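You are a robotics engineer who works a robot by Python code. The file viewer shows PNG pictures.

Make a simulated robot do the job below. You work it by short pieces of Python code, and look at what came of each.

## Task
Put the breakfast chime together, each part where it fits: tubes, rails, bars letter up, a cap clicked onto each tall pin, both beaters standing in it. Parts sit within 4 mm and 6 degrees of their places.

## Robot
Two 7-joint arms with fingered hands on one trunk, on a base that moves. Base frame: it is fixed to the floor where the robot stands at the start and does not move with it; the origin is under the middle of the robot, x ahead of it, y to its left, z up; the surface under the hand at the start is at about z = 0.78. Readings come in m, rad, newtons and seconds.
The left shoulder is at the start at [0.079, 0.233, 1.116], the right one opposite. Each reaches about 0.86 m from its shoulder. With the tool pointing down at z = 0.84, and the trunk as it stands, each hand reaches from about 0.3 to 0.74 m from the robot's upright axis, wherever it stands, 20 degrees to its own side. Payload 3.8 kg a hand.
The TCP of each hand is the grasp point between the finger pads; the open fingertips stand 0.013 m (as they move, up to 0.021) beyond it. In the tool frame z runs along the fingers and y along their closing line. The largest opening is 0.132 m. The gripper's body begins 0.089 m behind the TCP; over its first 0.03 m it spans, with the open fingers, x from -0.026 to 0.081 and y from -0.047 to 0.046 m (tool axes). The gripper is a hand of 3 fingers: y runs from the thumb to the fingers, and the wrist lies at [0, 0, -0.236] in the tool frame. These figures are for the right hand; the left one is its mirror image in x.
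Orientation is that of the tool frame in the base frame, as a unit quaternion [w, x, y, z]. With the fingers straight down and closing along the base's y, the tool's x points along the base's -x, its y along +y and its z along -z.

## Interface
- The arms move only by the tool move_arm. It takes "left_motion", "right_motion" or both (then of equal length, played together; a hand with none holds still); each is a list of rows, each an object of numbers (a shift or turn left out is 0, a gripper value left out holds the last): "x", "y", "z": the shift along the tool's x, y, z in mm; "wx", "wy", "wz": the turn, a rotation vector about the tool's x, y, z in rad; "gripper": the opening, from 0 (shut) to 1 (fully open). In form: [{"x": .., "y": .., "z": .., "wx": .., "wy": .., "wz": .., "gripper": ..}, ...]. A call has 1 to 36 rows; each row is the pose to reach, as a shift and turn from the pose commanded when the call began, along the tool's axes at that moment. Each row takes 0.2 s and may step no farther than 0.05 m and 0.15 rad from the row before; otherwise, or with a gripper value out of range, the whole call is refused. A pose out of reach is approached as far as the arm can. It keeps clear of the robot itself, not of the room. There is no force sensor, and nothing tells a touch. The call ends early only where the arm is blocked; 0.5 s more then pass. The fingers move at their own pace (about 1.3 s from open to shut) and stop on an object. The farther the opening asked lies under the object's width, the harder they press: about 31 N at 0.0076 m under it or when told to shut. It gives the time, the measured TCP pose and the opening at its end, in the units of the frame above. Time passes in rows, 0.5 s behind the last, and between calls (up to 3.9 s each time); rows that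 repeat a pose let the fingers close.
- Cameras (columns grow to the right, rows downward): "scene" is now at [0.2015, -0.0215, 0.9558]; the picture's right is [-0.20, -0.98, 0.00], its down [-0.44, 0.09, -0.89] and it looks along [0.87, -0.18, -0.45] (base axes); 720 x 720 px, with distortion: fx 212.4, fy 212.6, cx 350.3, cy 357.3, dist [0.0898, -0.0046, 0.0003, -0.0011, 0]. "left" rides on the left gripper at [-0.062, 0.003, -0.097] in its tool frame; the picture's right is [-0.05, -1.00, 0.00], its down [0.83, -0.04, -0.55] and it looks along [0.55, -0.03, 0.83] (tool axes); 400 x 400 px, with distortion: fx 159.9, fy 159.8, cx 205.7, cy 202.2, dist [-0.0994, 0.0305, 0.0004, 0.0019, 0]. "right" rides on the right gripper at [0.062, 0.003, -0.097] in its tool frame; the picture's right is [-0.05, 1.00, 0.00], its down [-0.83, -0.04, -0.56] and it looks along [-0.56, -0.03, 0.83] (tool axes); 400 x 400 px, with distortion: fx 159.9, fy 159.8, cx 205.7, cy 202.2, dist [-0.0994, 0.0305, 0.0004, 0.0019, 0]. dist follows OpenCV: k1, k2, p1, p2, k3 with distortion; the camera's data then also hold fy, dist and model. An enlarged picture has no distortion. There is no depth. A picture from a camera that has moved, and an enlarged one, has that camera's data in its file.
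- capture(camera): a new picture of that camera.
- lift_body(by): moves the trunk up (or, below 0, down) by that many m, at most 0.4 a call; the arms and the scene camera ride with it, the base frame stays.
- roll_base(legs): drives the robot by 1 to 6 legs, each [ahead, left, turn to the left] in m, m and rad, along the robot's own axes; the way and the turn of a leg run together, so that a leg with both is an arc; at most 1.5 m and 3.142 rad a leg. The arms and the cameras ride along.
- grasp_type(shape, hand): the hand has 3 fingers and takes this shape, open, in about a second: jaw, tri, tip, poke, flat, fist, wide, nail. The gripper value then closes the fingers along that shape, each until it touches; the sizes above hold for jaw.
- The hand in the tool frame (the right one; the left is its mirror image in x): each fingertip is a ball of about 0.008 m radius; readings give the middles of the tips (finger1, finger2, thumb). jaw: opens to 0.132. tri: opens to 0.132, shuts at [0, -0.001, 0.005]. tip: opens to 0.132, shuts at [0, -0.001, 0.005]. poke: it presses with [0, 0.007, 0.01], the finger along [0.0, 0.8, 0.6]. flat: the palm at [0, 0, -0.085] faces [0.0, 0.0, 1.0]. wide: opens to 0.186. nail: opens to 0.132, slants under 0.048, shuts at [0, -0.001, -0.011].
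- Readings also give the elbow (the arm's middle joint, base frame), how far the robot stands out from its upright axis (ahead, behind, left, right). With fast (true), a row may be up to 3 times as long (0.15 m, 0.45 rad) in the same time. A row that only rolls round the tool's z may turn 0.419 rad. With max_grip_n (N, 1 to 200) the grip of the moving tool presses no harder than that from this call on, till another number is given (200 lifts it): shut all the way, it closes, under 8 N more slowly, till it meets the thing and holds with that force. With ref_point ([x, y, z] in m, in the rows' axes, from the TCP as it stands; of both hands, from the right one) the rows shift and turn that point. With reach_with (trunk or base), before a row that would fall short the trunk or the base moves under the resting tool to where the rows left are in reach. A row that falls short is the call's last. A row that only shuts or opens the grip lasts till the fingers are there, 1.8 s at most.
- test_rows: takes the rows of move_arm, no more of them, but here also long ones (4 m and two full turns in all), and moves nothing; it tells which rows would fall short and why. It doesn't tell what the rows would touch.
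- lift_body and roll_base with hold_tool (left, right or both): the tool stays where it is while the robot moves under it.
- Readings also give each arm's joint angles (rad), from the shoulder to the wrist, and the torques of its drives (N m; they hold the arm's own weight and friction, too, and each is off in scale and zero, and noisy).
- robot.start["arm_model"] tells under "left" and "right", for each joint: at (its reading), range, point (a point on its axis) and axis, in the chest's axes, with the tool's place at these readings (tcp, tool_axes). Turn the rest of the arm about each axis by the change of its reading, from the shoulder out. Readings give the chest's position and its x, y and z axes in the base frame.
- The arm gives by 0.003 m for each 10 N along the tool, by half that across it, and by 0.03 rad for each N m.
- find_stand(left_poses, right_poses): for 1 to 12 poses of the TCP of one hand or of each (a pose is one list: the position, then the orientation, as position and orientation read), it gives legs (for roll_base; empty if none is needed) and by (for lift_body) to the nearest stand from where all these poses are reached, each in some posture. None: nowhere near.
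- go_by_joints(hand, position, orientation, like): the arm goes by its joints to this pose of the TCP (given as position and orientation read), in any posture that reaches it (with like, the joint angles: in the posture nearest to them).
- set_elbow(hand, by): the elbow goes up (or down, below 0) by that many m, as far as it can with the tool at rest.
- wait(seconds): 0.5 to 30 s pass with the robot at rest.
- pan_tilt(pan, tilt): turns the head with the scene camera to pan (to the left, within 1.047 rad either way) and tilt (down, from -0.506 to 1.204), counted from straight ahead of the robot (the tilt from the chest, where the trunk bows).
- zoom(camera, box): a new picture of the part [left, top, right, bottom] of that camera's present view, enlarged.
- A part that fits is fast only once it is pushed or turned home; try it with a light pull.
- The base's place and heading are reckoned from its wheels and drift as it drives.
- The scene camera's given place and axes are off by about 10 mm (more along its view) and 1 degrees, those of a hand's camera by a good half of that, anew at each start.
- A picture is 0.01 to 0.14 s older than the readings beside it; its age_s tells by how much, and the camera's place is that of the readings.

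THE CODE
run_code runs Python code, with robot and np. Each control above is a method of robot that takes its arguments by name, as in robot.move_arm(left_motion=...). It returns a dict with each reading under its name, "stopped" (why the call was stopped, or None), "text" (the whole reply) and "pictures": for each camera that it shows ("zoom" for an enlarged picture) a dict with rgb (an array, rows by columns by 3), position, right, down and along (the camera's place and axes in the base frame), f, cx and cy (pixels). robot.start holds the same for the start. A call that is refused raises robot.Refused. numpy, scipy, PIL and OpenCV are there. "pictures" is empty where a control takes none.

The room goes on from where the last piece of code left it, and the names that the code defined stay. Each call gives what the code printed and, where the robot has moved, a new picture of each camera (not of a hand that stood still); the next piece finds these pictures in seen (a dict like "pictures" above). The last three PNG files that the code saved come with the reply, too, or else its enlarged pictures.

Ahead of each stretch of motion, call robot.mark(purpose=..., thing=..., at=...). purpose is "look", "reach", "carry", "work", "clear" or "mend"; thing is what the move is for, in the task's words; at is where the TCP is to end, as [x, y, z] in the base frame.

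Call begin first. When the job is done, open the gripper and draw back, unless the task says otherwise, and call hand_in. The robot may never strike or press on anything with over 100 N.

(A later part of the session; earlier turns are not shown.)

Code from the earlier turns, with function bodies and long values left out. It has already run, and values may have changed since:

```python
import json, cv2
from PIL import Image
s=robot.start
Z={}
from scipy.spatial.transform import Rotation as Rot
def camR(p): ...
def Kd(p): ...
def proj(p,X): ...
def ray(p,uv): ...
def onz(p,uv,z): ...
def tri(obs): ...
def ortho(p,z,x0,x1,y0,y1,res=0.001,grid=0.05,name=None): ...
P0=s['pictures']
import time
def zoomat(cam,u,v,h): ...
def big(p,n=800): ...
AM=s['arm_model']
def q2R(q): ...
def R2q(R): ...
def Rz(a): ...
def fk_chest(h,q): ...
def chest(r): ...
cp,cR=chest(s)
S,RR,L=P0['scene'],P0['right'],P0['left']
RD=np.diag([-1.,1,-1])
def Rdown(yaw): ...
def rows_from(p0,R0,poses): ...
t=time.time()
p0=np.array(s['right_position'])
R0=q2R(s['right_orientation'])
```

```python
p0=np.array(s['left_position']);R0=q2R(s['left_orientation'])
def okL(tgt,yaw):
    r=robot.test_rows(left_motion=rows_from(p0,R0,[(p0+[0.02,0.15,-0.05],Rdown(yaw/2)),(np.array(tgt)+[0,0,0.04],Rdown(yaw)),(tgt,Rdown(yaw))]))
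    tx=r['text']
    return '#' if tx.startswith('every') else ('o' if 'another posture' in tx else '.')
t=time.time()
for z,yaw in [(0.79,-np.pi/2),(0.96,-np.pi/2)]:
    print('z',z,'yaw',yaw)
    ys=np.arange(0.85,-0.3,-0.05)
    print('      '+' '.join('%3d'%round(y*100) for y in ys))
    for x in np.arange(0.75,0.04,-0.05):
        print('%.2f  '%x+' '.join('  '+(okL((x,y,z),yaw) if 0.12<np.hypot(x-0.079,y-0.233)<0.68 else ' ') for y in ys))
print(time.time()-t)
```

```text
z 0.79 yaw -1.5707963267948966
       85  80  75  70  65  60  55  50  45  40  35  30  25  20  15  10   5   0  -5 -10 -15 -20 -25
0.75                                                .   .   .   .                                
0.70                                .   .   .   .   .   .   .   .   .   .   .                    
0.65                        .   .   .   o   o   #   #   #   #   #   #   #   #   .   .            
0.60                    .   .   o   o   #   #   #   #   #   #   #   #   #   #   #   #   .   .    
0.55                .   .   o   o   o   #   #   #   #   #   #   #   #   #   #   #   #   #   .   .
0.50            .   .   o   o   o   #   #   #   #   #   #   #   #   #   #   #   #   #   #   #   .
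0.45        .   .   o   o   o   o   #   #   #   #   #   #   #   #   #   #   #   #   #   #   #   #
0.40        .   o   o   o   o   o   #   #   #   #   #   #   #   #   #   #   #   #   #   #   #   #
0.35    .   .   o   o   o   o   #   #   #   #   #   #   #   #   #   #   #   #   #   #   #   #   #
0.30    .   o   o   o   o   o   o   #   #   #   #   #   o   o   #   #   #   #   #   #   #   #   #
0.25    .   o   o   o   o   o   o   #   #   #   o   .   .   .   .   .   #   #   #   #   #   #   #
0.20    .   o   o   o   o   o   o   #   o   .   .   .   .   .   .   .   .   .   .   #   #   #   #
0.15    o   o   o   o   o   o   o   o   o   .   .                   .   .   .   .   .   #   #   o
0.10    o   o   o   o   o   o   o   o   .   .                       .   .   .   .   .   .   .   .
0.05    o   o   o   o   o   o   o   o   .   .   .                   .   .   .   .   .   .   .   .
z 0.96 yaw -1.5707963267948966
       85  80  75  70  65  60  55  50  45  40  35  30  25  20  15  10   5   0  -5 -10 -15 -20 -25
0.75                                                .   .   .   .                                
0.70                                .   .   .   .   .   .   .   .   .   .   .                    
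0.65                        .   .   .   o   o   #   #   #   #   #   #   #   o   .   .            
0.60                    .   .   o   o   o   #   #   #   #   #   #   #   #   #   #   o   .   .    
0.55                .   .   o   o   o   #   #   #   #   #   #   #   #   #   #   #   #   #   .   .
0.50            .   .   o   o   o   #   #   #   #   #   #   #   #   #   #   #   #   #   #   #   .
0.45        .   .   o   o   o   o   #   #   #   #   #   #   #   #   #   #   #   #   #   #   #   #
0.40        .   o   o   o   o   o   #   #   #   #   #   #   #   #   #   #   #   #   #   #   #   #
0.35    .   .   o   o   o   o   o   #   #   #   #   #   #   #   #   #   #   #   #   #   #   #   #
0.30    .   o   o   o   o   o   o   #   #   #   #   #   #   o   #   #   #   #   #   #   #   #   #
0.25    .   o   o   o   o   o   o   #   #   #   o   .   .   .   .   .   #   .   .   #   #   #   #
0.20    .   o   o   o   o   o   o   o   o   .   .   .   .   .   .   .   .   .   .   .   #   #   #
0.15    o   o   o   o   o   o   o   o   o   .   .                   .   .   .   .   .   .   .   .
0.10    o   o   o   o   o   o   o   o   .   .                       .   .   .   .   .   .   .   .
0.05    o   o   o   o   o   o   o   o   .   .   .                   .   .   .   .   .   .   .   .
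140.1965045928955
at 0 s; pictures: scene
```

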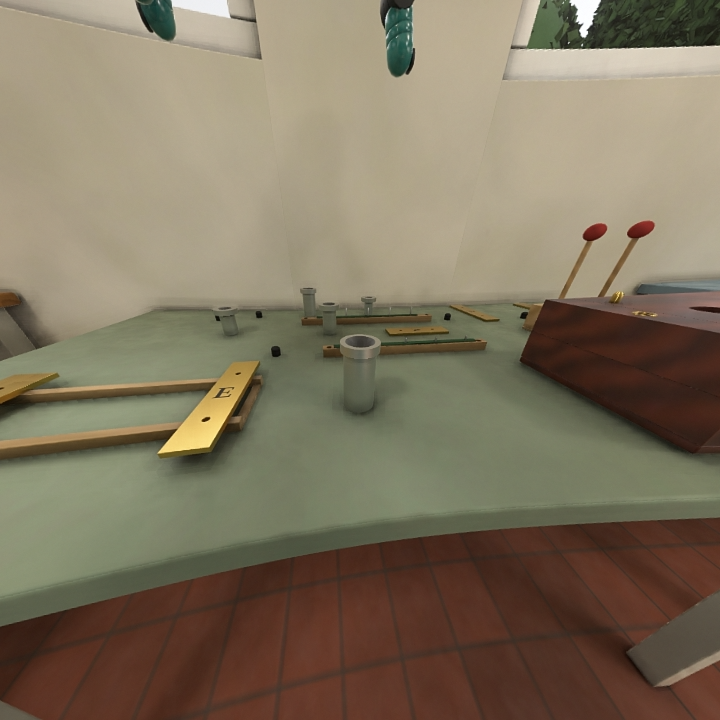

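```python
for tgt in [(0.5,0.6,0.8),(0.3,0.6,0.9),(0.2,0.6,0.9),(0.1,0.7,0.9)]:
  for yaw in [-np.pi/2,-2.5,0]:
    r=robot.test_rows(left_motion=rows_from(p0,R0,[(p0+[0.02,0.15,-0.05],Rdown(yaw/2)),(np.array(tgt)+[0,0,0.04],Rdown(yaw)),(tgt,Rdown(yaw))]))
    print(tgt,round(yaw,2),r['text'].split('\n')[0][:200])
def ik(h,p,R,q0,cp,cR,it=60,qref=None):
    q=np.array(q0,float); rng=np.array(AM[h]['range'])
    pc=cR.T@(np.array(p)-cp); Rc=cR.T@R
    for k in range(it):
        pp,RR_,pts,axs=fk_chest(h,q)
        e=np.r_[pc-pp,0.3*Rot.from_matrix(Rc@RR_.T).as_rotvec()]
        J=np.vstack([np.cross(axs,pp-pts).T,0.3*axs.T])
        Jp=J.T@np.linalg.inv(J@J.T+1e-4*np.eye(6))
        dq=Jp@e
        if qref is not None and k<it-10: dq+=(np.eye(7)-Jp@J)@(np.array(qref)-q)*0.3
        n=np.abs(dq).max()
        if n>0.3: dq*=0.3/n
        q=np.clip(q+dq,rng[:,0]+0.02,rng[:,1]-0.02)
        if qref is None and np.linalg.norm(e)<1e-4: break
    pp,RR_,pts,axs=fk_chest(h,q)
    e=np.r_[pc-pp,0.3*Rot.from_matrix(Rc@RR_.T).as_rotvec()]
    return q,np.linalg.norm(e),cp+cR@pts[3]
for tgt in [(0.41,-0.07,0.86),(0.45,0.2,0.8),(0.65,-0.2,0.8),(0.55,-0.55,0.8),(0.36,-0.45,0.95),(0.22,-0.45,0.9),(0.2,-0.7,0.95)]:
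    for qref in ([1.5,1.0,-0.5,1.5,-1.2,1.7,0.5],[1.0,1.3,-0.2,1.5,-1.2,1.7,1.5]):
        q,e,el=ik('right',tgt,Rdown(0),qref,cp,cR,qref=qref)
        print(tgt,q.round(2),round(e,4),el.round(2))
```

```text
(0.5, 0.6, 0.8) -1.57 left hand would fall short: row 2, 3 (row 2: joint 7 at its end (1 is at the shoulder); short by 0.053 m and 0.087 rad; another posture of the arm reaches the last pose; with reach_with the robot look
(0.5, 0.6, 0.8) -2.5 left hand would fall short: row 2, 3 (row 2: joint 7 at its end (1 is at the shoulder); short by 0.213 m and 0.524 rad; another posture of the arm reaches the last pose; with reach_with the robot look
(0.5, 0.6, 0.8) 0 every row is in reach
(0.3, 0.6, 0.9) -1.57 left hand would fall short: row 2, 3 (row 2: joint 7 at its end (1 is at the shoulder); short by 0.052 m and 0.087 rad; another posture of the arm reaches the last pose; with reach_with the robot look
(0.3, 0.6, 0.9) -2.5 left hand would fall short: row 2, 3 (row 2: joint 7 at its end (1 is at the shoulder); short by 0.205 m and 0.506 rad; another posture of the arm reaches the last pose; with reach_with the robot look
(0.3, 0.6, 0.9) 0 every row is in reach
(0.2, 0.6, 0.9) -1.57 left hand would fall short: row 2, 3 (row 2: joint 2, 7 at its end (1 is at the shoulder); short by 0.068 m and 0.105 rad; another posture of the arm reaches the last pose; with reach_with the robot l
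(0.2, 0.6, 0.9) -2.5 left hand would fall short: row 2, 3 (row 2: joint 7 at its end (1 is at the shoulder); short by 0.22 m and 0.506 rad; another posture of the arm reaches the last pose; with reach_with the robot looks
(0.2, 0.6, 0.9) 0 left hand would fall short: row 2 (row 2: joint 2 at its end (1 is at the shoulder); short by 0.048 m and 0.0 rad; another posture of the arm reaches the last pose; with reach_with the robot looks for
(0.1, 0.7, 0.9) -1.57 left hand would fall short: row 2, 3 (row 2: joint 2 at its end (1 is at the shoulder); short by 0.242 m and 0.279 rad; another posture of the arm reaches the last pose; with reach_with the robot look
(0.1, 0.7, 0.9) -2.5 left hand would fall short: row 2, 3 (row 2: joint 6, 7 at its end (1 is at the shoulder); short by 0.307 m and 0.559 rad; another posture of the arm reaches the last pose; with reach_with the robot l
(0.1, 0.7, 0.9) 0 left hand would fall short: row 2, 3 (row 2: joint 2 at its end (1 is at the shoulder); short by 0.242 m and 0.0 rad; another posture of the arm reaches the last pose; with reach_with the robot looks 
(0.41, -0.07, 0.86) [ 1.41  0.67 -0.76  2.05 -1.83  1.99  2.98] 0.0246 [ 0.36 -0.34  0.98]
(0.41, -0.07, 0.86) [ 1.41  0.67 -0.76  2.05 -1.83  1.99  2.98] 0.0246 [ 0.36 -0.34  0.98]
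(0.45, 0.2, 0.8) [ 1.76 -0.08 -1.    0.96 -2.06  1.69  2.88] 0.0 [ 0.35 -0.08  1.02]
(0.45, 0.2, 0.8) [ 1.74 -0.09 -0.96  0.96 -2.11  1.71  2.87] 0.0 [ 0.34 -0.08  1.01]
(0.65, -0.2, 0.8) [ 1.59  0.69 -0.88  0.96 -1.93  1.63  2.11] 0.0 [ 0.38 -0.33  1.03]
(0.65, -0.2, 0.8) [ 1.56  0.67 -0.8   0.96 -2.    1.67  2.09] 0.0 [ 0.38 -0.32  1.02]
(0.55, -0.55, 0.8) [ 1.21  1.32 -0.73  1.01 -1.69  1.52  1.52] 0.0 [ 0.25 -0.51  1.06]
(0.55, -0.55, 0.8) [ 1.15  1.27 -0.56  1.01 -1.81  1.59  1.51] 0.0 [ 0.25 -0.5   1.04]
(0.36, -0.45, 0.95) [ 1.26  2.14 -0.9   2.08 -1.17  1.36  1.94] 0.0 [ 0.08 -0.53  1.24]
(0.36, -0.45, 0.95) [ 0.32  1.48  0.51  2.03 -1.5   1.99  2.1 ] 0.0004 [ 0.11 -0.56  1.06]
(0.22, -0.45, 0.9) [ 1.33  2.55 -1.34  2.48 -1.23  1.01  1.78] 0.0117 [-0.03 -0.48  1.28]
(0.22, -0.45, 0.9) [-0.29  1.14  1.04  2.43 -1.52  1.99  2.04] 0.0005 [-0.04 -0.55  1.01]
(0.2, -0.7, 0.95) [ 1.39  2.44 -1.56  1.54 -0.97  1.27  0.92] 0.0 [-0.01 -0.5   1.26]
(0.2, -0.7, 0.95) [-0.44  1.27  1.27  1.52 -1.74  1.99  1.12] 0.004 [-0.03 -0.56  1.07]
at 0 s; pictures: scene
```

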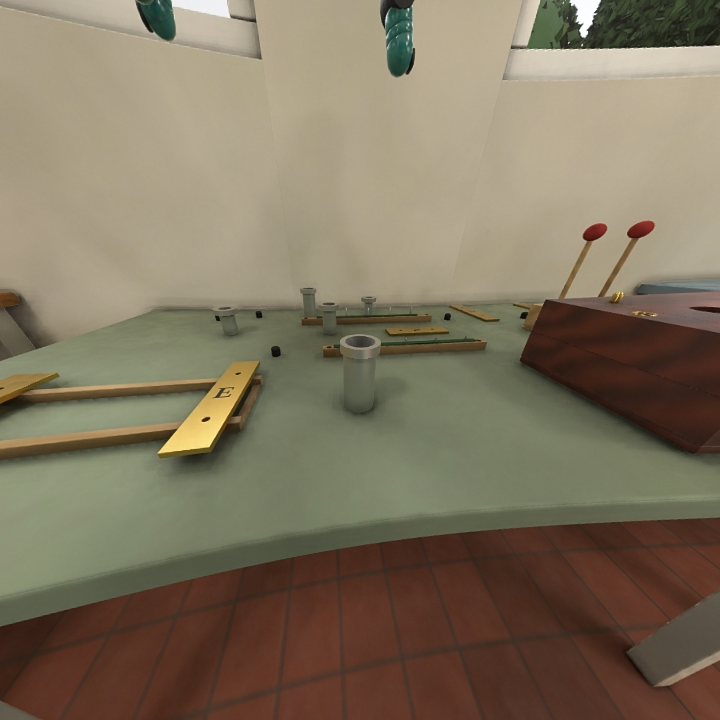

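```python
import pickle
STATE=dict(robot.start)
VIEWS={}
def tiny():
    Image.fromarray(np.zeros((8,8,3),np.uint8)).save('t.png')
def mosaic(cam,boxes,zf=6.0,name=None):
    """stitch enlarged tiles that cover the given boxes of the raw picture into one pinhole picture"""
    N=720 if cam=='scene' else 400
    base=robot.capture(camera=cam)['pictures'][cam]
    T=int(np.ceil(N/zf)); step=T*0.84
    tiles=[];done=[]
    for (l,t,r,b) in boxes:
        l=max(l,0);t=max(t,0);r=min(r,N);b=min(b,N)
        if r<=l or b<=t: continue
        nu=max(1,int(np.ceil((r-l-T*0.9)/step))+1); nv=max(1,int(np.ceil((b-t-T*0.9)/step))+1)
        us=[(l+r-T)/2] if nu==1 else np.linspace(l-0.05*T,r-0.95*T,nu)
        vs=[(t+b-T)/2] if nv==1 else np.linspace(t-0.05*T,b-0.95*T,nv)
        for v in vs:
            for u in us:
                u0=int(round(min(max(u,0),N-T))); v0=int(round(min(max(v,0),N-T)))
                if any(abs(u0-a)<3 and abs(v0-c)<3 for a,c in done): continue
                done.append((u0,v0))
                tiles.append(robot.zoom(camera=cam,box=[u0,v0,u0+T,v0+T])['pictures']['zoom'])
    F=base['f']*zf
    ext=np.array([[(0-p['cx'])/p['f'],(0-p['cy'])/p['f'],(p['rgb'].shape[1]-1-p['cx'])/p['f'],(p['rgb'].shape[0]-1-p['cy'])/p['f']] for p in tiles])
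    x0,y0=ext[:,0].min(),ext[:,1].min(); x1,y1=ext[:,2].max(),ext[:,3].max()
    W=int((x1-x0)*F)+1;H=int((y1-y0)*F)+1; cx=-x0*F; cy=-y0*F
    # background: the raw picture, undistorted
    K,d=Kd(base); m1,m2=cv2.initUndistortRectifyMap(K,d,None,np.array([[F,0,cx],[0,F,cy],[0,0,1]]),(W,H),cv2.CV_32FC1)
    acc=cv2.remap(base['rgb'],m1,m2,cv2.INTER_LINEAR).astype(np.float32)*1e-4; ws=np.full((H,W),1e-4,np.float32)
    for p in tiles:
        h,w=p['rgb'].shape[:2]; k=F/p['f']
        M=np.array([[k,0,cx-k*p['cx']],[0,k,cy-k*p['cy']]])
        wy=np.clip(np.minimum(np.arange(h),np.arange(h)[::-1])-2,0,30)/30.; wx=np.clip(np.minimum(np.arange(w),np.arange(w)[::-1])-2,0,30)/30.
        wt=cv2.warpAffine(np.outer(wy,wx).astype(np.float32),M,(W,H))
        im=cv2.warpAffine(p['rgb'],M,(W,H),flags=cv2.INTER_CUBIC).astype(np.float32)
        acc+=im*wt[...,None]; ws+=wt
    v=dict(rgb=np.clip(acc/ws[...,None],0,255).astype(np.uint8),f=F,cx=cx,cy=cy,cam=cam,raw=base,
           position=base['position'].copy(),right=base['right'].copy(),down=base['down'].copy(),along=base['along'].copy(),
           state={k:STATE[k] for k in STATE if k not in('pictures','text','arm_model')},ntiles=len(tiles))
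    if name:
        VIEWS[name]=v; pickle.dump(v,open('view_%s.pkl'%name,'wb'))
    return v
t=time.time()
mosaic('right',[(20,30,400,275)],5,'R0')
mosaic('left',[(20,0,400,225)],5,'L0')
mosaic('scene',[(0,270,720,470),(540,210,670,290),(120,0,190,50),(370,0,430,90)],6,'S0')
print(time.time()-t,[(k,v['rgb'].shape,v['ntiles']) for k,v in VIEWS.items()])
im=VIEWS['R0']['rgb']; Image.fromarray(cv2.resize(im,None,fx=0.6,fy=0.6,interpolation=cv2.INTER_AREA)).save('a.png')
```

```text
54.43129324913025 [('R0', (1394, 2088, 3), 24), ('L0', (1259, 2088, 3), 24), ('S0', (2588, 3759, 3), 20)]
at 0 s; pictures: a.png
```

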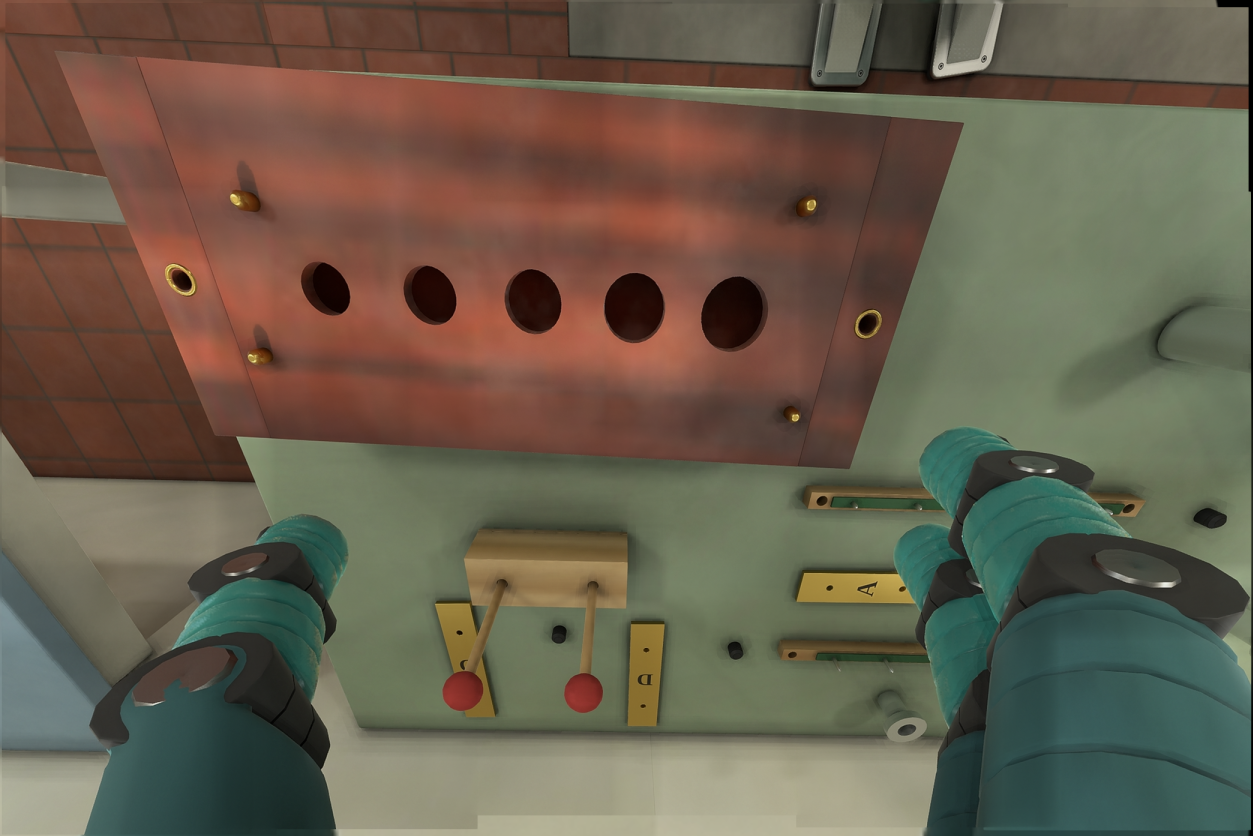

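```python
LIB=r'''
import numpy as np, cv2
from PIL import Image
from scipy.spatial.transform import Rotation as Rot
from scipy import ndimage as ndi
def rv(w): return cv2.Rodrigues(np.asarray(w,float))[0]
def Rz(a):
    c,s_=np.cos(a),np.sin(a); return np.array([[c,-s_,0],[s_,c,0],[0,0,1.]])
class Track(dict):
    def __init__(s,d): s.d=d; s.used=set()
    def __getitem__(s,k): s.used.add(k); return s.d[k]
def setp(name,val,sig=None):
    P[name]=np.atleast_1d(np.array(val,float)).copy()
    if sig is not None: PRI[name]=(P[name].copy(),np.broadcast_to(np.array(sig,float),P[name].shape).copy())
def regview(name,v,stand=None):
    VIEWS[name]=v; v['name']=name; v['stand']=STAND[0] if stand is None else stand
    M=np.array([v['right'],v['down'],v['along']]).T; U,_,Vt=np.linalg.svd(M); v['R0']=U@Vt
    if 'v_'+name not in P: setp('v_'+name,np.zeros(6),[0.0007]*3+[0.0015]*3)
def o2w(Q,st,p,R=None):
    """odometry frame of a stand -> world"""
    d=Q['st_'+st]; c=STC[st]; A=Rz(d[2]); pw=(np.asarray(p)-c)@A.T+c+np.array([d[0],d[1],0])
    return pw if R is None else (pw,A@R)
def w2o(Q,st,p,R=None):
    d=Q['st_'+st]; c=STC[st]; A=Rz(-d[2]); po=(np.asarray(p)-c-np.array([d[0],d[1],0]))@A.T+c
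    return po if R is None else (po,A@R)
def campose(Q,vn):
    v=VIEWS[vn]; d=Q['c_'+v['cam']]+Q['v_'+v.get('same',vn)]
    return o2w(Q,v['stand'],v['position']+v['R0']@d[:3],v['R0']@rv(d[3:]))
def pj(Q,vn,X):
    v=VIEWS[vn]; p,R=campose(Q,vn); c=(np.atleast_2d(X)-p)@R
    z=np.maximum(c[:,2:],1e-3)
    return c[:,:2]/z*v['f']+[v['cx'],v['cy']]
def back(vn,uv,z):
    v=VIEWS[vn]; p,R=campose(P,vn); uv=np.atleast_2d(np.array(uv,float))
    d=np.c_[(uv-[v['cx'],v['cy']])/v['f'],np.ones(len(uv))]@R.T
    return p+d*((z-p[2])/d[:,2])[:,None]
class Obs:
    def __init__(s,vn,fn,e=None,sig=1.0,tag='',pol=0,closed=False,thr=2.0,chan=None,ok=None):
        s.vn=vn;s.fn=fn;s.sig=sig;s.tag=tag;s.pol=pol;s.closed=closed;s.thr=thr;s.chan=chan;s.okfn=ok
        s.point=e is not None
        s.e=None if e is None else np.atleast_2d(np.array(e,float)); s.n=None; s.idx=None
    def uv(s,Q): return pj(Q,s.vn,s.fn(Q,campose(Q,s.vn)[0]))
    def res(s,Q):
        uv=s.uv(Q)
        if s.point: return (uv-s.e).ravel()
        return ((uv[s.idx]-s.e)*s.n).sum(1)
    def measure(s,rng):
        if s.point: return
        im=VIEWS[s.vn]['rgb']; uv=s.uv(P)
        t=(np.roll(uv,-1,0)-np.roll(uv,1,0)) if s.closed else np.gradient(uv,axis=0)
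        t/=np.linalg.norm(t,axis=1,keepdims=True)+1e-9; n=np.c_[t[:,1],-t[:,0]]
        ks=np.arange(-rng-4,rng+4.01,0.5); prof=0
        for a in (-1.5,0,1.5):
            q=(uv[:,None]+n[:,None]*ks[None,:,None]+t[:,None]*a).astype(np.float32)
            prof=prof+cv2.remap(im,q[...,0],q[...,1],cv2.INTER_LINEAR,borderMode=cv2.BORDER_REPLICATE).astype(np.float32)/3
        g=ndi.gaussian_filter1d(prof,2.0,axis=1,order=1,mode='nearest')*2
        if s.chan is not None:
            m=g@np.array(s.chan,np.float32); m=np.abs(m) if s.pol==0 else np.maximum(m*s.pol,0)
        else:
            m=np.linalg.norm(g,axis=2)/1.732
            if s.pol: m=m*(np.sign(g.sum(2))==s.pol)
        pk=np.zeros_like(m,bool); pk[:,1:-1]=(m[:,1:-1]>=m[:,:-2])&(m[:,1:-1]>m[:,2:])
        sc=m*pk*np.exp(-0.5*(ks/(0.9*rng))**2)*(np.abs(ks)<=rng)
        j=np.clip(sc.argmax(1),1,len(ks)-2); i=np.arange(len(uv))
        a,b,c=m[i,j-1],m[i,j],m[i,j+1]
        off=ks[j]+0.5*np.clip(0.5*(a-c)/np.minimum(a-2*b+c,-1e-6),-1,1)
        ok=(sc[i,j]>0)&(b>s.thr)&(uv[:,0]>4)&(uv[:,1]>4)&(uv[:,0]<im.shape[1]-5)&(uv[:,1]<im.shape[0]-5)
        if s.okfn is not None: ok&=s.okfn(s,uv)
        mk=VIEWS[s.vn].get('mask')
        if mk is not None:
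            ii=np.clip(uv.round().astype(int),0,[im.shape[1]-1,im.shape[0]-1]); ok&=~mk[ii[:,1],ii[:,0]]
        s.idx=np.where(ok)[0]; s.e=(uv+n*off[:,None])[ok]; s.n=n[ok]
def solve(obs,free,iters=6,c=1.5,cov=False):
    obs=[o for o in obs if o.point or (o.idx is not None and len(o.idx))]
    deps=[]
    for o in obs:
        T=Track(P); o.uv(T); deps.append(T.used)
    used=set().union(*deps)
    names=[k for k in P if k in used and (free(k) if callable(free) else k in free)]
    off={};n=0
    for k in names: off[k]=n; n+=len(P[k])
    for it in range(iters):
        H=np.zeros((n,n)); g=np.zeros(n)
        for o,dp in zip(obs,deps):
            r=o.res(P); cols=[];J=[]
            for k in dp:
                if k not in off: continue
                for i in range(len(P[k])):
                    P[k][i]+=1e-6; J.append((o.res(P)-r)/1e-6); P[k][i]-=1e-6; cols.append(off[k]+i)
            if not cols: continue
            J=np.array(J).T
            cc=c*(3 if it==0 else 1)*(4 if o.point else 1)
            w=1/(1+(r/(cc*o.sig))**2)/o.sig**2
            if not o.point: w=w*min(1,12/len(r))
            H[np.ix_(cols,cols)]+=J.T@(J*w[:,None]); g[cols]+=J.T@(w*r)
        for k in names:
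            sl=slice(off[k],off[k]+len(P[k]))
            if k in PRI: m,sg=PRI[k]; H[sl,sl]+=np.diag(1/sg**2); g[sl]+=(P[k]-m)/sg**2
            else: H[sl,sl]+=np.eye(len(P[k]))*100
        d=-np.linalg.solve(H,g)
        for k in names: P[k]+=d[off[k]:off[k]+len(P[k])]
        if np.abs(d).max()<1e-5: break
    C=np.linalg.inv(H)
    for k in names: SD[k]=np.sqrt(np.diag(C)[off[k]:off[k]+len(P[k])])
    return names
def fit(obs,free,rngs=(10,5,3),keep=()):
    for rg in rngs:
        for o in obs: o.measure(rg)
        names=solve(list(obs)+list(keep),free,iters=4,c=max(1.0,rg/4))
    return names
def report(obs):
    for o in obs:
        if not o.point and (o.idx is None or not len(o.idx)): print(o.vn,o.tag,'none'); continue
        r=o.res(P); print(o.vn,o.tag,len(r),'mean %.2f mad %.2f'%(np.median(r),np.median(np.abs(r))) if not o.point else r.round(1))
def show(names):
    for k in names: print(k,P[k].round(5),'+-',SD.get(k,np.zeros(1)).round(5))
def draw(vn,obs,box=None,size=500,pad=25,gain=1.0,marks=True):
    im=VIEWS[vn]['rgb']; obs=[o for o in obs if o.vn==vn]; uvs=[o.uv(P) for o in obs]
    if box is None:
        a=np.vstack(uvs); a=a[(a[:,0]>0)&(a[:,1]>0)&(a[:,0]<im.shape[1])&(a[:,1]<im.shape[0])]
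        box=[a[:,0].min()-pad,a[:,1].min()-pad,a[:,0].max()+pad,a[:,1].max()+pad]
    l,t,r,b=box; k=size/max(r-l,b-t)
    out=cv2.warpAffine(im if k>0.7 else cv2.GaussianBlur(im,(0,0),0.4/k),np.array([[k,0,-k*l],[0,k,-k*t]]),(int((r-l)*k),int((b-t)*k)),flags=cv2.INTER_CUBIC)
    if gain!=1: out=np.clip(255*(out/255.)**(1/gain),0,255).astype(np.uint8)
    for o,uv in zip(obs,uvs):
        if not marks: break
        for q in (uv-[l,t])*k:
            if np.abs(q).max()<1e4: cv2.circle(out,(int(q[0]*16),int(q[1]*16)),14 if not o.point else 40,(255,0,255),-1 if not o.point else 1,cv2.LINE_AA,4)
        if o.e is not None and marks==2:
            for q in (o.e-[l,t])*k: cv2.circle(out,(int(q[0]*16),int(q[1]*16)),10,(0,255,255),-1,cv2.LINE_AA,4)
    return out
def crop(vn,uv,h,size=400,gain=1.0,obs=(),ticks=True):
    if len(uv)==3: uv=pj(P,vn,np.array(uv,float))[0]
    l,t=int(uv[0]-h),int(uv[1]-h); out=draw(vn,obs,[l,t,l+2*h,t+2*h],size,gain=gain); k=size/(2*h)
    st=[x for x in (10,20,50,100,200,500) if x*k>=55][0]
    if ticks:
        for u in range(-(-l//st)*st,l+2*h,st):
            x=int(round((u-l)*k)); cv2.line(out,(x,0),(x,6),(255,255,0),1); cv2.putText(out,str(u),(x-14,17),0,0.38,(255,255,0),1)
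        for w in range(-(-t//st)*st,t+2*h,st):
            y=int(round((w-t)*k)); cv2.line(out,(0,y),(6,y),(255,255,0),1); cv2.putText(out,str(w),(8,y+4),0,0.38,(255,255,0),1)
    return out
def sheet(ims,cols=3,name='a.png'):
    h=max(i.shape[0] for i in ims); w=max(i.shape[1] for i in ims); rows=-(-len(ims)//cols)
    out=np.zeros((rows*(h+2),min(cols,len(ims))*(w+2),3),np.uint8)
    for i,m in enumerate(ims): y=(i//cols)*(h+2); x=(i%cols)*(w+2); out[y:y+m.shape[0],x:x+m.shape[1]]=m
    Image.fromarray(out).save(name)
def top(vn,z,x0,x1,y0,y1,res=0.0005,grid=0.05,name=None):
    xs=np.arange(x1,x0,-res); ys=np.arange(y1,y0,-res); XX,YY=np.meshgrid(xs,ys,indexing='ij')
    uv=pj(P,vn,np.c_[XX.ravel(),YY.ravel(),np.full(XX.size,z)]).astype(np.float32)
    im=np.ascontiguousarray(cv2.remap(VIEWS[vn]['rgb'],uv[:,0].reshape(XX.shape),uv[:,1].reshape(XX.shape),cv2.INTER_LINEAR))
    if grid:
        for x in np.arange(np.ceil(x0/grid)*grid,x1,grid):
            r=int(round((x1-x)/res)); cv2.putText(im,'%.2f'%x,(2,r+4),0,0.38,(255,255,0),1)
            for y in np.arange(np.ceil(y0/grid)*grid,y1,grid): cv2.drawMarker(im,(int(round((y1-y)/res)),r),(0,255,255),cv2.MARKER_CROSS,5,1)
        for y in np.arange(np.ceil(y0/grid)*grid,y1,grid): cv2.putText(im,'%.2f'%y,(int(round((y1-y)/res))-16,12),0,0.38,(255,255,0),1)
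    if name: Image.fromarray(im).save(name)
    return im
# primitives in an object's frame fr(Q)->(p,R)
def circ(fr,cfn,n=36,part=None,half=1.35):
    """cfn(Q)->(x,y,z,r); part None, 'near' or 'far' (seen from the camera)"""
    def f(Q,cam):
        p,R=fr(Q); x,y,z,r=cfn(Q)
        if part is None: a=np.linspace(0,2*np.pi,n,endpoint=False)
        else:
            c=R.T@(cam-p); a=np.arctan2(c[1]-y,c[0]-x)+(np.pi if part=='far' else 0)+np.linspace(-half,half,n)
        return np.c_[x+r*np.cos(a),y+r*np.sin(a),np.full(n,z)]@R.T+p
    return f
def seg(fr,afn,n=20,t0=0.05,t1=0.95):
    def f(Q,cam):
        p,R=fr(Q); a,b=afn(Q); a=np.array(a,float);b=np.array(b,float)
        return (a+np.linspace(t0,t1,n)[:,None]*(b-a))@R.T+p
    return f
def sil(fr,cfn,side,n=12):
    """cfn(Q)->(x,y,z0,z1,r): outline of an upright cylinder"""
    def f(Q,cam):
        p,R=fr(Q); x,y,z0,z1,r=cfn(Q); c=R.T@(cam-p); d=np.hypot(c[0]-x,c[1]-y)
        a=np.arctan2(c[1]-y,c[0]-x)+side*np.arccos(min(r/d,1))
        return np.c_[np.full(n,x+r*np.cos(a)),np.full(n,y+r*np.sin(a)),np.linspace(z0,z1,n)]@R.T+p
    return f
def pt(fr,xfn):
    def f(Q,cam):
        p,R=fr(Q); return (np.array(xfn(Q),float)@R.T+p)[None]
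    return f
WORLD=lambda Q:(np.zeros(3),np.eye(3))
'''
open('lib.py','w').write(LIB)
P={};PRI={};SD={};STAND=['0'];STC={'0':np.zeros(3)}
exec(LIB)
setp('st_0',[0,0,0])
setp('c_left',np.zeros(6),[0.004]*3+[0.008]*3); setp('c_right',np.zeros(6),[0.004]*3+[0.008]*3); setp('c_scene',np.zeros(6),[0.008,0.008,0.014]+[0.015]*3)
for k in ['R0','L0','S0']: regview(k,VIEWS[k])
setp('zt',0.78,0.005)
pts=dict(cornBL=(0.446,-0.345,0.88),sock=(0.368,-0.354,0.88),rhR=(0.518,-0.325,0.797),rhL=(0.541,-0.052,0.797),AhR=(0.62,-0.295,0.786),cap=(0.5645,0.038,0.79))
sheet([crop(vn,X,60,300) for vn in ['R0','L0','S0'] for X in list(pts.values())[:5]],5)
```

```text
at 0 s; pictures: a.png
```

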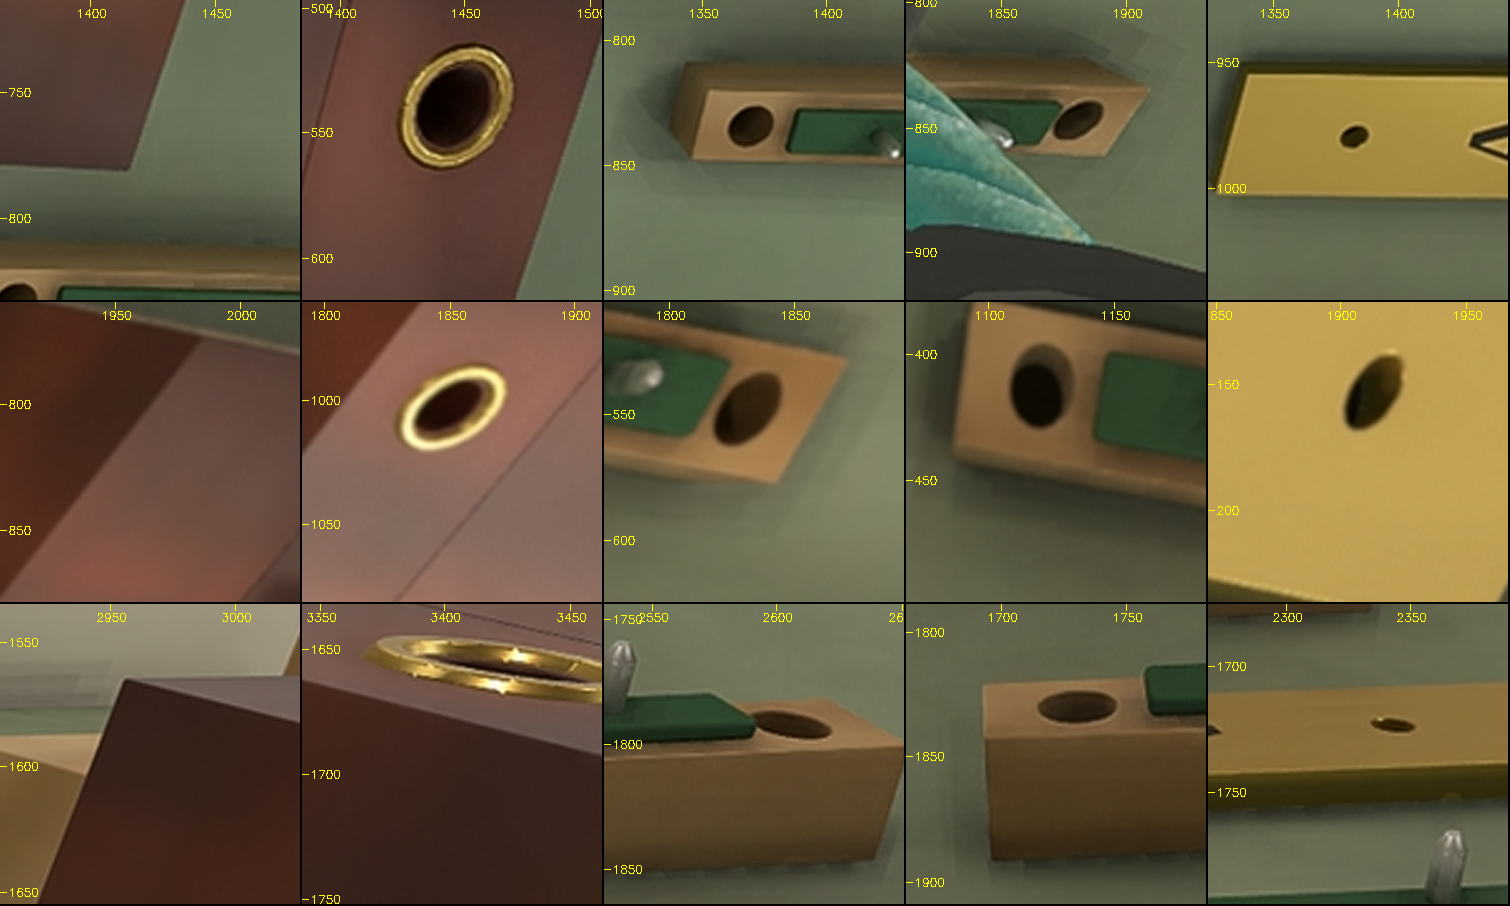

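```python
SHEET={}
def csheet(items,cols=3,size=400,name='a.png',gain=1.0,obs=()):
    """items: (view, 3D point or pixel, half width)"""
    cells=[];ims=[]
    for vn,X,h in items:
        uv=pj(P,vn,np.array(X,float))[0] if len(X)==3 else np.array(X,float)
        cells.append((vn,int(uv[0]-h),int(uv[1]-h),size/(2*h))); ims.append(crop(vn,uv,h,size,gain,obs))
    SHEET.update(cells=cells,cols=cols,size=size); sheet(ims,cols,name)
def sp(x,y):
    w=SHEET['size']+2; vn,l,t,k=SHEET['cells'][int(y//w)*SHEET['cols']+int(x//w)]
    return vn,np.array([l+(x%w)/k,t+(y%w)/k])
csheet([(vn,X,60) for vn in ['R0','L0','S0'] for X in list(pts.values())[:5]],5,300)
MAN=[]
def man(name,X0,picks,sig=1.5):
    if name not in P: setp(name,X0)
    out=[]
    for q in picks:
        vn,uv=sp(*q) if len(q)==2 else (q[0],q[1:])
        out.append(Obs(vn,lambda Q,c,name=name:Q[name][None],uv,sig,name))
    return out
MAN+=man('m_corn',pts['cornBL'],[(129,169),(200,337),(124,680)])
MAN+=man('m_sock',pts['sock'],[(456,107),(453,408),(497,669)],2.5)
MAN+=man('m_rhR',pts['rhR'],[(751,125),(748,408),(789,723)])
MAN+=man('m_rhL',pts['rhL'],[(1078,120),(1042,385),(1077,706)])
MAN+=man('m_AhR',pts['AhR'],[(1354,136),(1375,390),(1392,724)])
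def conv(pz,uv,vn):
    v=VIEWS[vn]; return (vn,(uv[0]-pz['cx'])/pz['f']*v['f']+v['cx'],(uv[1]-pz['cy'])/pz['f']*v['f']+v['cy'])
MAN+=man('m_t5',(0.78,-0.196,0.833),[conv(Z['s1'],(501,219),'S0'),conv(Z['r4'],(136,345),'R0')],2.5)
MAN+=man('m_t2',(0.41,-0.07,0.865),[conv(Z['s1'],(450,485),'S0'),conv(Z['l2'],(51,318),'L0')],3)
MAN+=man('m_trR',(0.69,-0.326,0.8),[conv(Z['s2'],(290,267),'S0'),conv(Z['r4'],(50,287),'R0')],2.5)
nm=solve(MAN,lambda k:k[:2] in('m_','c_','v_'),iters=15,c=3)
report(MAN);show(nm)
a=top('R0',0.88,0.25,0.5,-0.78,-0.3,0.0005); b=top('L0',0.80,0.33,0.66,-0.36,0.36,0.00075)
sheet([a,b],1)
```

```text
R0 m_corn 2 [-0.1 -0.1]
L0 m_corn 2 [0.3 0.5]
S0 m_corn 2 [-0.3  0.2]
R0 m_sock 2 [0.3 1.2]
L0 m_sock 2 [-0.8 -0.9]
S0 m_sock 2 [0.7 0. ]
R0 m_rhR 2 [-0.  -0.2]
L0 m_rhR 2 [0.2 0.1]
S0 m_rhR 2 [-0.2 -0. ]
R0 m_rhL 2 [0.1 0.4]
L0 m_rhL 2 [-0.3  0. ]
S0 m_rhL 2 [0.3 0.1]
R0 m_AhR 2 [-0.3 -0.7]
L0 m_AhR 2 [-0.2 -0.2]
S0 m_AhR 2 [ 0.1 -0.4]
S0 m_t5 2 [0. 0.]
R0 m_t5 2 [0. 0.]
S0 m_t2 2 [-0.7  0.1]
L0 m_t2 2 [1.5 0.5]
S0 m_trR 2 [0.1 0.2]
R0 m_trR 2 [0.2 0.3]
c_left [ 0.0009  0.0056 -0.0004 -0.0036  0.0026  0.0006] +- [0.0035 0.0032 0.0033 0.0065 0.0061 0.0058]
c_right [-0.0003  0.0032  0.004  -0.0006 -0.0034  0.0061] +- [0.0038 0.0032 0.0032 0.0062 0.0061 0.0055]
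c_scene [-0.0062  0.0083  0.001   0.0031  0.0083 -0.0043] +- [0.0039 0.0048 0.004  0.0067 0.0066 0.0073]
v_R0 [-0.      0.0001  0.0001 -0.     -0.0001  0.0002] +- [0.0007 0.0007 0.0007 0.0015 0.0015 0.0015]
v_L0 [ 0.      0.0002 -0.     -0.0001  0.0001  0.    ] +- [0.0007 0.0007 0.0007 0.0015 0.0015 0.0015]
v_S0 [-0.0001  0.0001  0.      0.      0.0001 -0.    ] +- [0.0007 0.0007 0.0007 0.0015 0.0015 0.0015]
m_corn [ 0.4549 -0.3494  0.8791] +- [0.0034 0.0034 0.0045]
m_sock [ 0.3687 -0.3563  0.8802] +- [0.0033 0.0035 0.0045]
m_rhR [ 0.5183 -0.3281  0.7945] +- [0.0038 0.0036 0.0054]
m_rhL [ 0.5432 -0.0514  0.7941] +- [0.004  0.0039 0.0059]
m_AhR [ 0.6218 -0.2997  0.784 ] +- [0.0045 0.0036 0.0058]
m_t5 [ 0.7961 -0.1972  0.8264] +- [0.0067 0.004  0.0062]
m_t2 [ 0.4025 -0.0695  0.8608] +- [0.0036 0.0036 0.0049]
m_trR [ 0.7009 -0.3285  0.7937] +- [0.0056 0.0039 0.0061]
at 0 s; pictures: a.png
```

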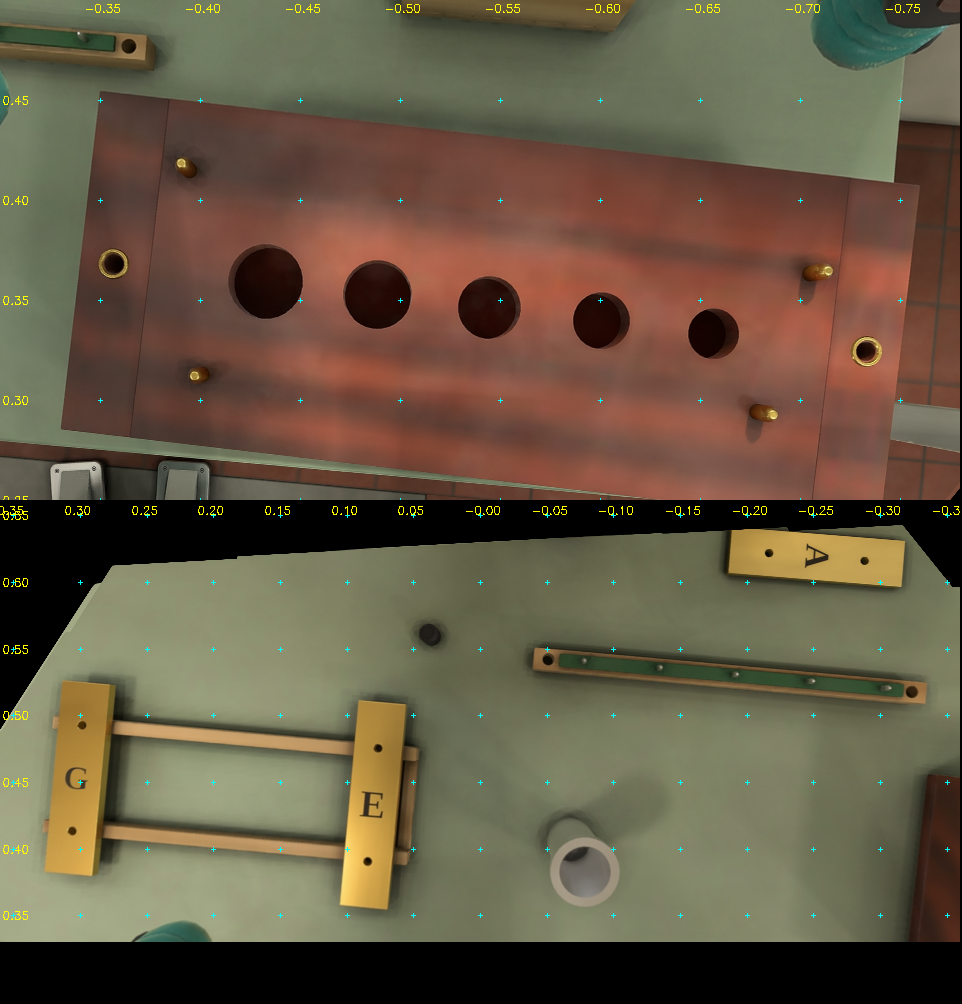

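```python
MOD=r'''
def F_box(Q): b=Q['box']; return np.array([b[0],b[1],Q['zt'][0]+Q['hb'][0]]),Rz(b[2])
def F_tab(name,z=None):
    def f(Q):
        b=Q[name]; return np.array([b[0],b[1],Q['zt'][0]+(0 if z is None else Q[z][0])]),Rz(b[2] if len(b)>2 else 0)
    return f
def hole_y(Q,i): return Q['hpos'][1]+(2-i)*Q['hpos'][2]
def teal_mask(vn,dil=9):
    im=VIEWS[vn]['rgb']; h=cv2.cvtColor(cv2.GaussianBlur(im,(0,0),2),cv2.COLOR_RGB2HSV)
    m=((h[...,0]>=79)&(h[...,0]<=105)&(h[...,1]>70)&(h[...,2]>22)).astype(np.uint8)
    m=cv2.morphologyEx(m,cv2.MORPH_OPEN,np.ones((5,5),np.uint8))
    VIEWS[vn]['mask']=cv2.dilate(m,np.ones((2*dil+1,2*dil+1),np.uint8))>0
def O_box(vn,holes=range(5),socks=(0,1),pegs=range(4),edges='BFLR',hpart=None):
    o=[]
    for i in holes: o.append(Obs(vn,circ(F_box,lambda Q,i=i:(Q['hpos'][0],hole_y(Q,i),0,Q['hr'][i]),40,hpart),tag='hole%d'%i,closed=hpart is None,pol=0))
    for i in socks: o.append(Obs(vn,circ(F_box,lambda Q,i=i:(Q['sock'][0],(1-2*i)*Q['sock'][1],Q['sock'][3],Q['sock'][2]),24),tag='sock%d'%i,closed=True,sig=1.5))
    for i in pegs:
        for sd in(-1,1): o.append(Obs(vn,sil(F_box,lambda Q,i=i:(Q['pegs'][2*i],Q['pegs'][2*i+1],0.001,0.008,Q['pegd'][0]),sd,6),tag='peg%d'%i,sig=1.5))
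    E=dict(B=((1,1),(1,-1)),F=((-1,1),(-1,-1)),L=((1,1),(-1,1)),R=((1,-1),(-1,-1)))
    for k in edges: o.append(Obs(vn,seg(F_box,lambda Q,k=k:[(e[0]*Q['bdim'][0],e[1]*Q['bdim'][1],0) for e in E[k]],60 if k in 'BF' else 30,0.02,0.98),tag='edge'+k))
    return o
def O_tube(vn,i,fr=None,parts='oisb'):
    fr=fr or F_tab('t%d'%i); o=[]; H=lambda Q:Q['tH'][i]
    if 'o' in parts: o.append(Obs(vn,circ(fr,lambda Q:(0,0,H(Q),Q['tc'][0]),40),tag='t%d top'%i,closed=True))
    if 'f' in parts: o.append(Obs(vn,circ(fr,lambda Q:(0,0,H(Q),Q['tc'][0]),24,'far'),tag='t%d topfar'%i))
    if 'i' in parts: o.append(Obs(vn,circ(fr,lambda Q:(0,0,H(Q),Q['tr'][i]-Q['tc'][2]),36),tag='t%d in'%i,closed=True))
    if 'c' in parts:
        o.append(Obs(vn,circ(fr,lambda Q:(0,0,H(Q)-Q['tc'][1],Q['tc'][0]),24,'near'),tag='t%d collar'%i))
    if 'k' in parts:
        for sd in(-1,1): o.append(Obs(vn,sil(fr,lambda Q:(0,0,H(Q)-Q['tc'][1]+0.001,H(Q)-0.001,Q['tc'][0]),sd,6),tag='t%d csil'%i))
    if 's' in parts:
        for sd in(-1,1): o.append(Obs(vn,sil(fr,lambda Q:(0,0,0.006,H(Q)*0.6,Q['tr'][i]),sd,14),tag='t%d sil'%i,thr=1.2))
    if 'b' in parts: o.append(Obs(vn,circ(fr,lambda Q:(0,0,Q['tb'][0],Q['tr'][i]-Q['tb'][1]),16,'near',0.9),tag='t%d bot'%i,thr=1.2,sig=2))
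    return o
def O_rail(vn,k,fr=None,holes=(0,1),edges='NFLR',pins=(),bottom=False,trange=(0.03,0.97)):
    fr=fr or F_tab('r'+k); o=[]; D=lambda Q:Q['rd'+k]   # half length, half hole distance
    W=lambda Q:Q['rw']   # half width, height, hole radius, felt top
    for i in holes: o.append(Obs(vn,circ(fr,lambda Q,i=i:(0,(1-2*i)*D(Q)[1],W(Q)[1],W(Q)[2]),20),tag='r%s hole%d'%(k,i),closed=True))
    E=dict(F=((1,1),(1,-1)),N=((-1,1),(-1,-1)),L=((1,1),(-1,1)),R=((1,-1),(-1,-1)))
    for e in edges: o.append(Obs(vn,seg(fr,lambda Q,e=e:[(a[0]*W(Q)[0],a[1]*D(Q)[0],W(Q)[1]) for a in E[e]],*((60,)+trange if e in 'NF' else (8,0.1,0.9))),tag='r%s edge%s'%(k,e)))
    if bottom: o.append(Obs(vn,seg(fr,lambda Q:[(a[0]*W(Q)[0],a[1]*D(Q)[0],0) for a in E['N']],60,*trange),tag='r%s bottom'%k))
    for i in pins:
        for sd in(-1,1): o.append(Obs(vn,sil(fr,lambda Q,i=i:(0,Q['pin'+k][0]+(2-i)*Q['pin'+k][1],W(Q)[3]+0.001,W(Q)[3]+Q['pin'+k][2]-0.004,Q['pinr'][0]),sd,6),tag='r%s pin%d'%(k,i)))
    return o
def O_bar(vn,k,fr=None,holes=(0,1),edges='NFLR',bottom=''):
    fr=fr or F_tab('b'+k,'zrack' if k in 'EG' else None); o=[]; D=lambda Q:Q['bd'+k]  # half length, half hole distance
    W=lambda Q:Q['bw']  # half width, thickness, hole radius
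    for i in holes: o.append(Obs(vn,circ(fr,lambda Q,i=i:((1-2*i)*D(Q)[1],0,W(Q)[1],W(Q)[2]),20),tag='b%s hole%d'%(k,i),closed=True))
    E=dict(F=((1,1),(1,-1)),N=((-1,1),(-1,-1)),L=((1,1),(-1,1)),R=((1,-1),(-1,-1)))
    for e in edges: o.append(Obs(vn,seg(fr,lambda Q,e=e:[(a[0]*D(Q)[0],a[1]*W(Q)[0],W(Q)[1]) for a in E[e]],12 if e in 'NF' else 40),tag='b%s edge%s'%(k,e)))
    for e in bottom: o.append(Obs(vn,seg(fr,lambda Q,e=e:[(a[0]*D(Q)[0],a[1]*W(Q)[0],0) for a in E[e]],12 if e in 'NF' else 40),tag='b%s bot%s'%(k,e)))
    return o
def O_cap(vn,i,fr=None,parts='sbf'):
    fr=fr or F_tab('k%d'%i); o=[]; C=lambda Q:Q['cap']  # radius, height of the side, top radius, height
    if 's' in parts:
        for sd in(-1,1): o.append(Obs(vn,sil(fr,lambda Q:(0,0,0.001,C(Q)[1]-0.001,C(Q)[0]),sd,8),tag='k%d sil'%i))
    if 'b' in parts: o.append(Obs(vn,circ(fr,lambda Q:(0,0,0,C(Q)[0]),14,'near',1.2),tag='k%d bot'%i))
    if 't' in parts: o.append(Obs(vn,circ(fr,lambda Q:(0,0,C(Q)[3],C(Q)[2]),10,'far',0.8),tag='k%d top'%i))
    if 'f' in parts: o.append(Obs(vn,circ(fr,lambda Q:(0,0,C(Q)[1],C(Q)[0]),14,'far',1.2),tag='k%d far'%i))
    return o
'''
open('mod.py','w').write(MOD); exec(MOD)
setp('hb',0.1,0.003); setp('box',[0.3465,-0.5447,-0.115]); setp('bdim',[0.085,0.206]); setp('hpos',[0,0,0.0563],[0.001,0.001,0.002]); setp('hr',[0.0187,0.017,0.0155,0.014,0.0125])
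setp('sock',[0,0.19,0.0075,0.0005],[0.001,0.01,0.002,0.0005]); setp('pegs',[0.0505,0.158,0.036,-0.158,-0.050,0.140,-0.036,-0.140]); setp('pegd',[0.004,0.012],[0.001,0.003])
for vn in ['R0','L0']: teal_mask(vn)
OB0=O_box('R0')
fit(OB0,['box','bdim','hpos','hr','sock','pegs','pegd'],(12,6,3))
report(OB0);show(['box','bdim','hpos','hr','sock','pegs','pegd'])
sheet([draw('R0',OB0,size=1300)],1)
```

```text
R0 hole0 40 mean 0.01 mad 0.13
R0 hole1 40 mean 0.08 mad 0.19
R0 hole2 40 mean 0.01 mad 0.13
R0 hole3 40 mean 0.00 mad 0.08
R0 hole4 40 mean 0.01 mad 0.09
R0 sock0 24 mean -0.01 mad 0.17
R0 sock1 24 mean 0.03 mad 0.21
R0 peg0 none
R0 peg0 none
R0 peg1 none
R0 peg1 none
R0 peg2 none
R0 peg2 none
R0 peg3 4 mean -0.07 mad 0.46
R0 peg3 4 mean 0.12 mad 0.55
R0 edgeB 60 mean -0.01 mad 0.17
R0 edgeF 60 mean 0.07 mad 0.23
R0 edgeL 30 mean -0.00 mad 0.04
R0 edgeR 30 mean -0.09 mad 0.25
box [ 0.3464 -0.5448 -0.1163] +- [0.0001 0.0001 0.0003]
bdim [0.0854 0.2063] +- [0.0001 0.0001]
hpos [0.     0.0003 0.0564] +- [0.0001 0.0001 0.    ]
hr [0.0186 0.0171 0.0156 0.0141 0.0126] +- [0.0001 0.0001 0.0001 0.0001 0.0001]
sock [0.     0.1896 0.0072 0.0005] +- [0.0001 0.0003 0.0001 0.0004]
pegs [ 0.077   0.1973  0.0574 -0.2289 -0.0591  0.1733 -0.0367 -0.1461] +- [0.1    0.1    0.1    0.1    0.1    0.1    0.0029 0.0437]
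pegd [0.004 0.012] +- [0.0009 0.003 ]
at 0 s; pictures: a.png
```

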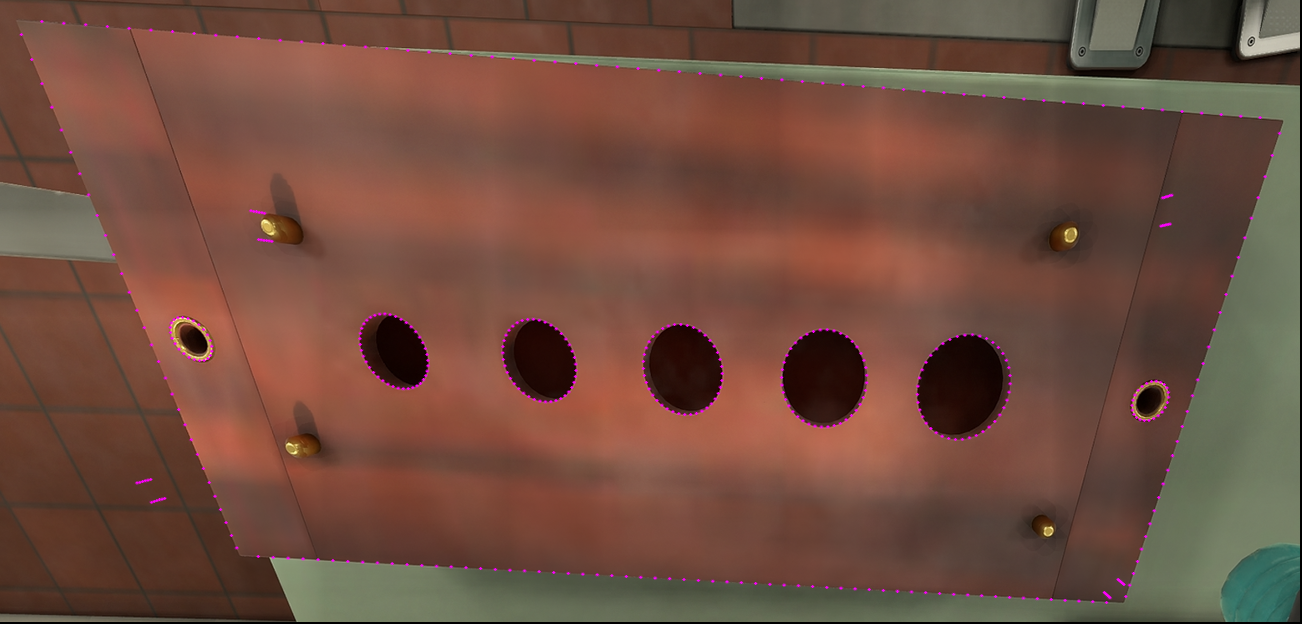

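```python
setp('pegs',[0.0505,0.158,0.036,-0.158,-0.050,0.140,-0.036,-0.140],0.004)
def boxpt(x,y,z=0): p,R=F_box(P); return p+R@np.array([x,y,z])
it=[('R0',boxpt(*P['pegs'][2*i:2*i+2],0.005),35) for i in range(4)]
it+=[('S0',X,h) for X,h in [((0.41,-0.07,0.82),330),((0.79,-0.03,0.825),130),((0.66,-0.07,0.815),130),((0.70,0.14,0.81),130),((0.796,-0.197,0.805),130),((0.565,0.04,0.79),60),((0.80,0.11,0.79),60),((0.79,0.2,0.79),60)]]
csheet(it,4,380)
```

```text
at 0 s; pictures: a.png
```

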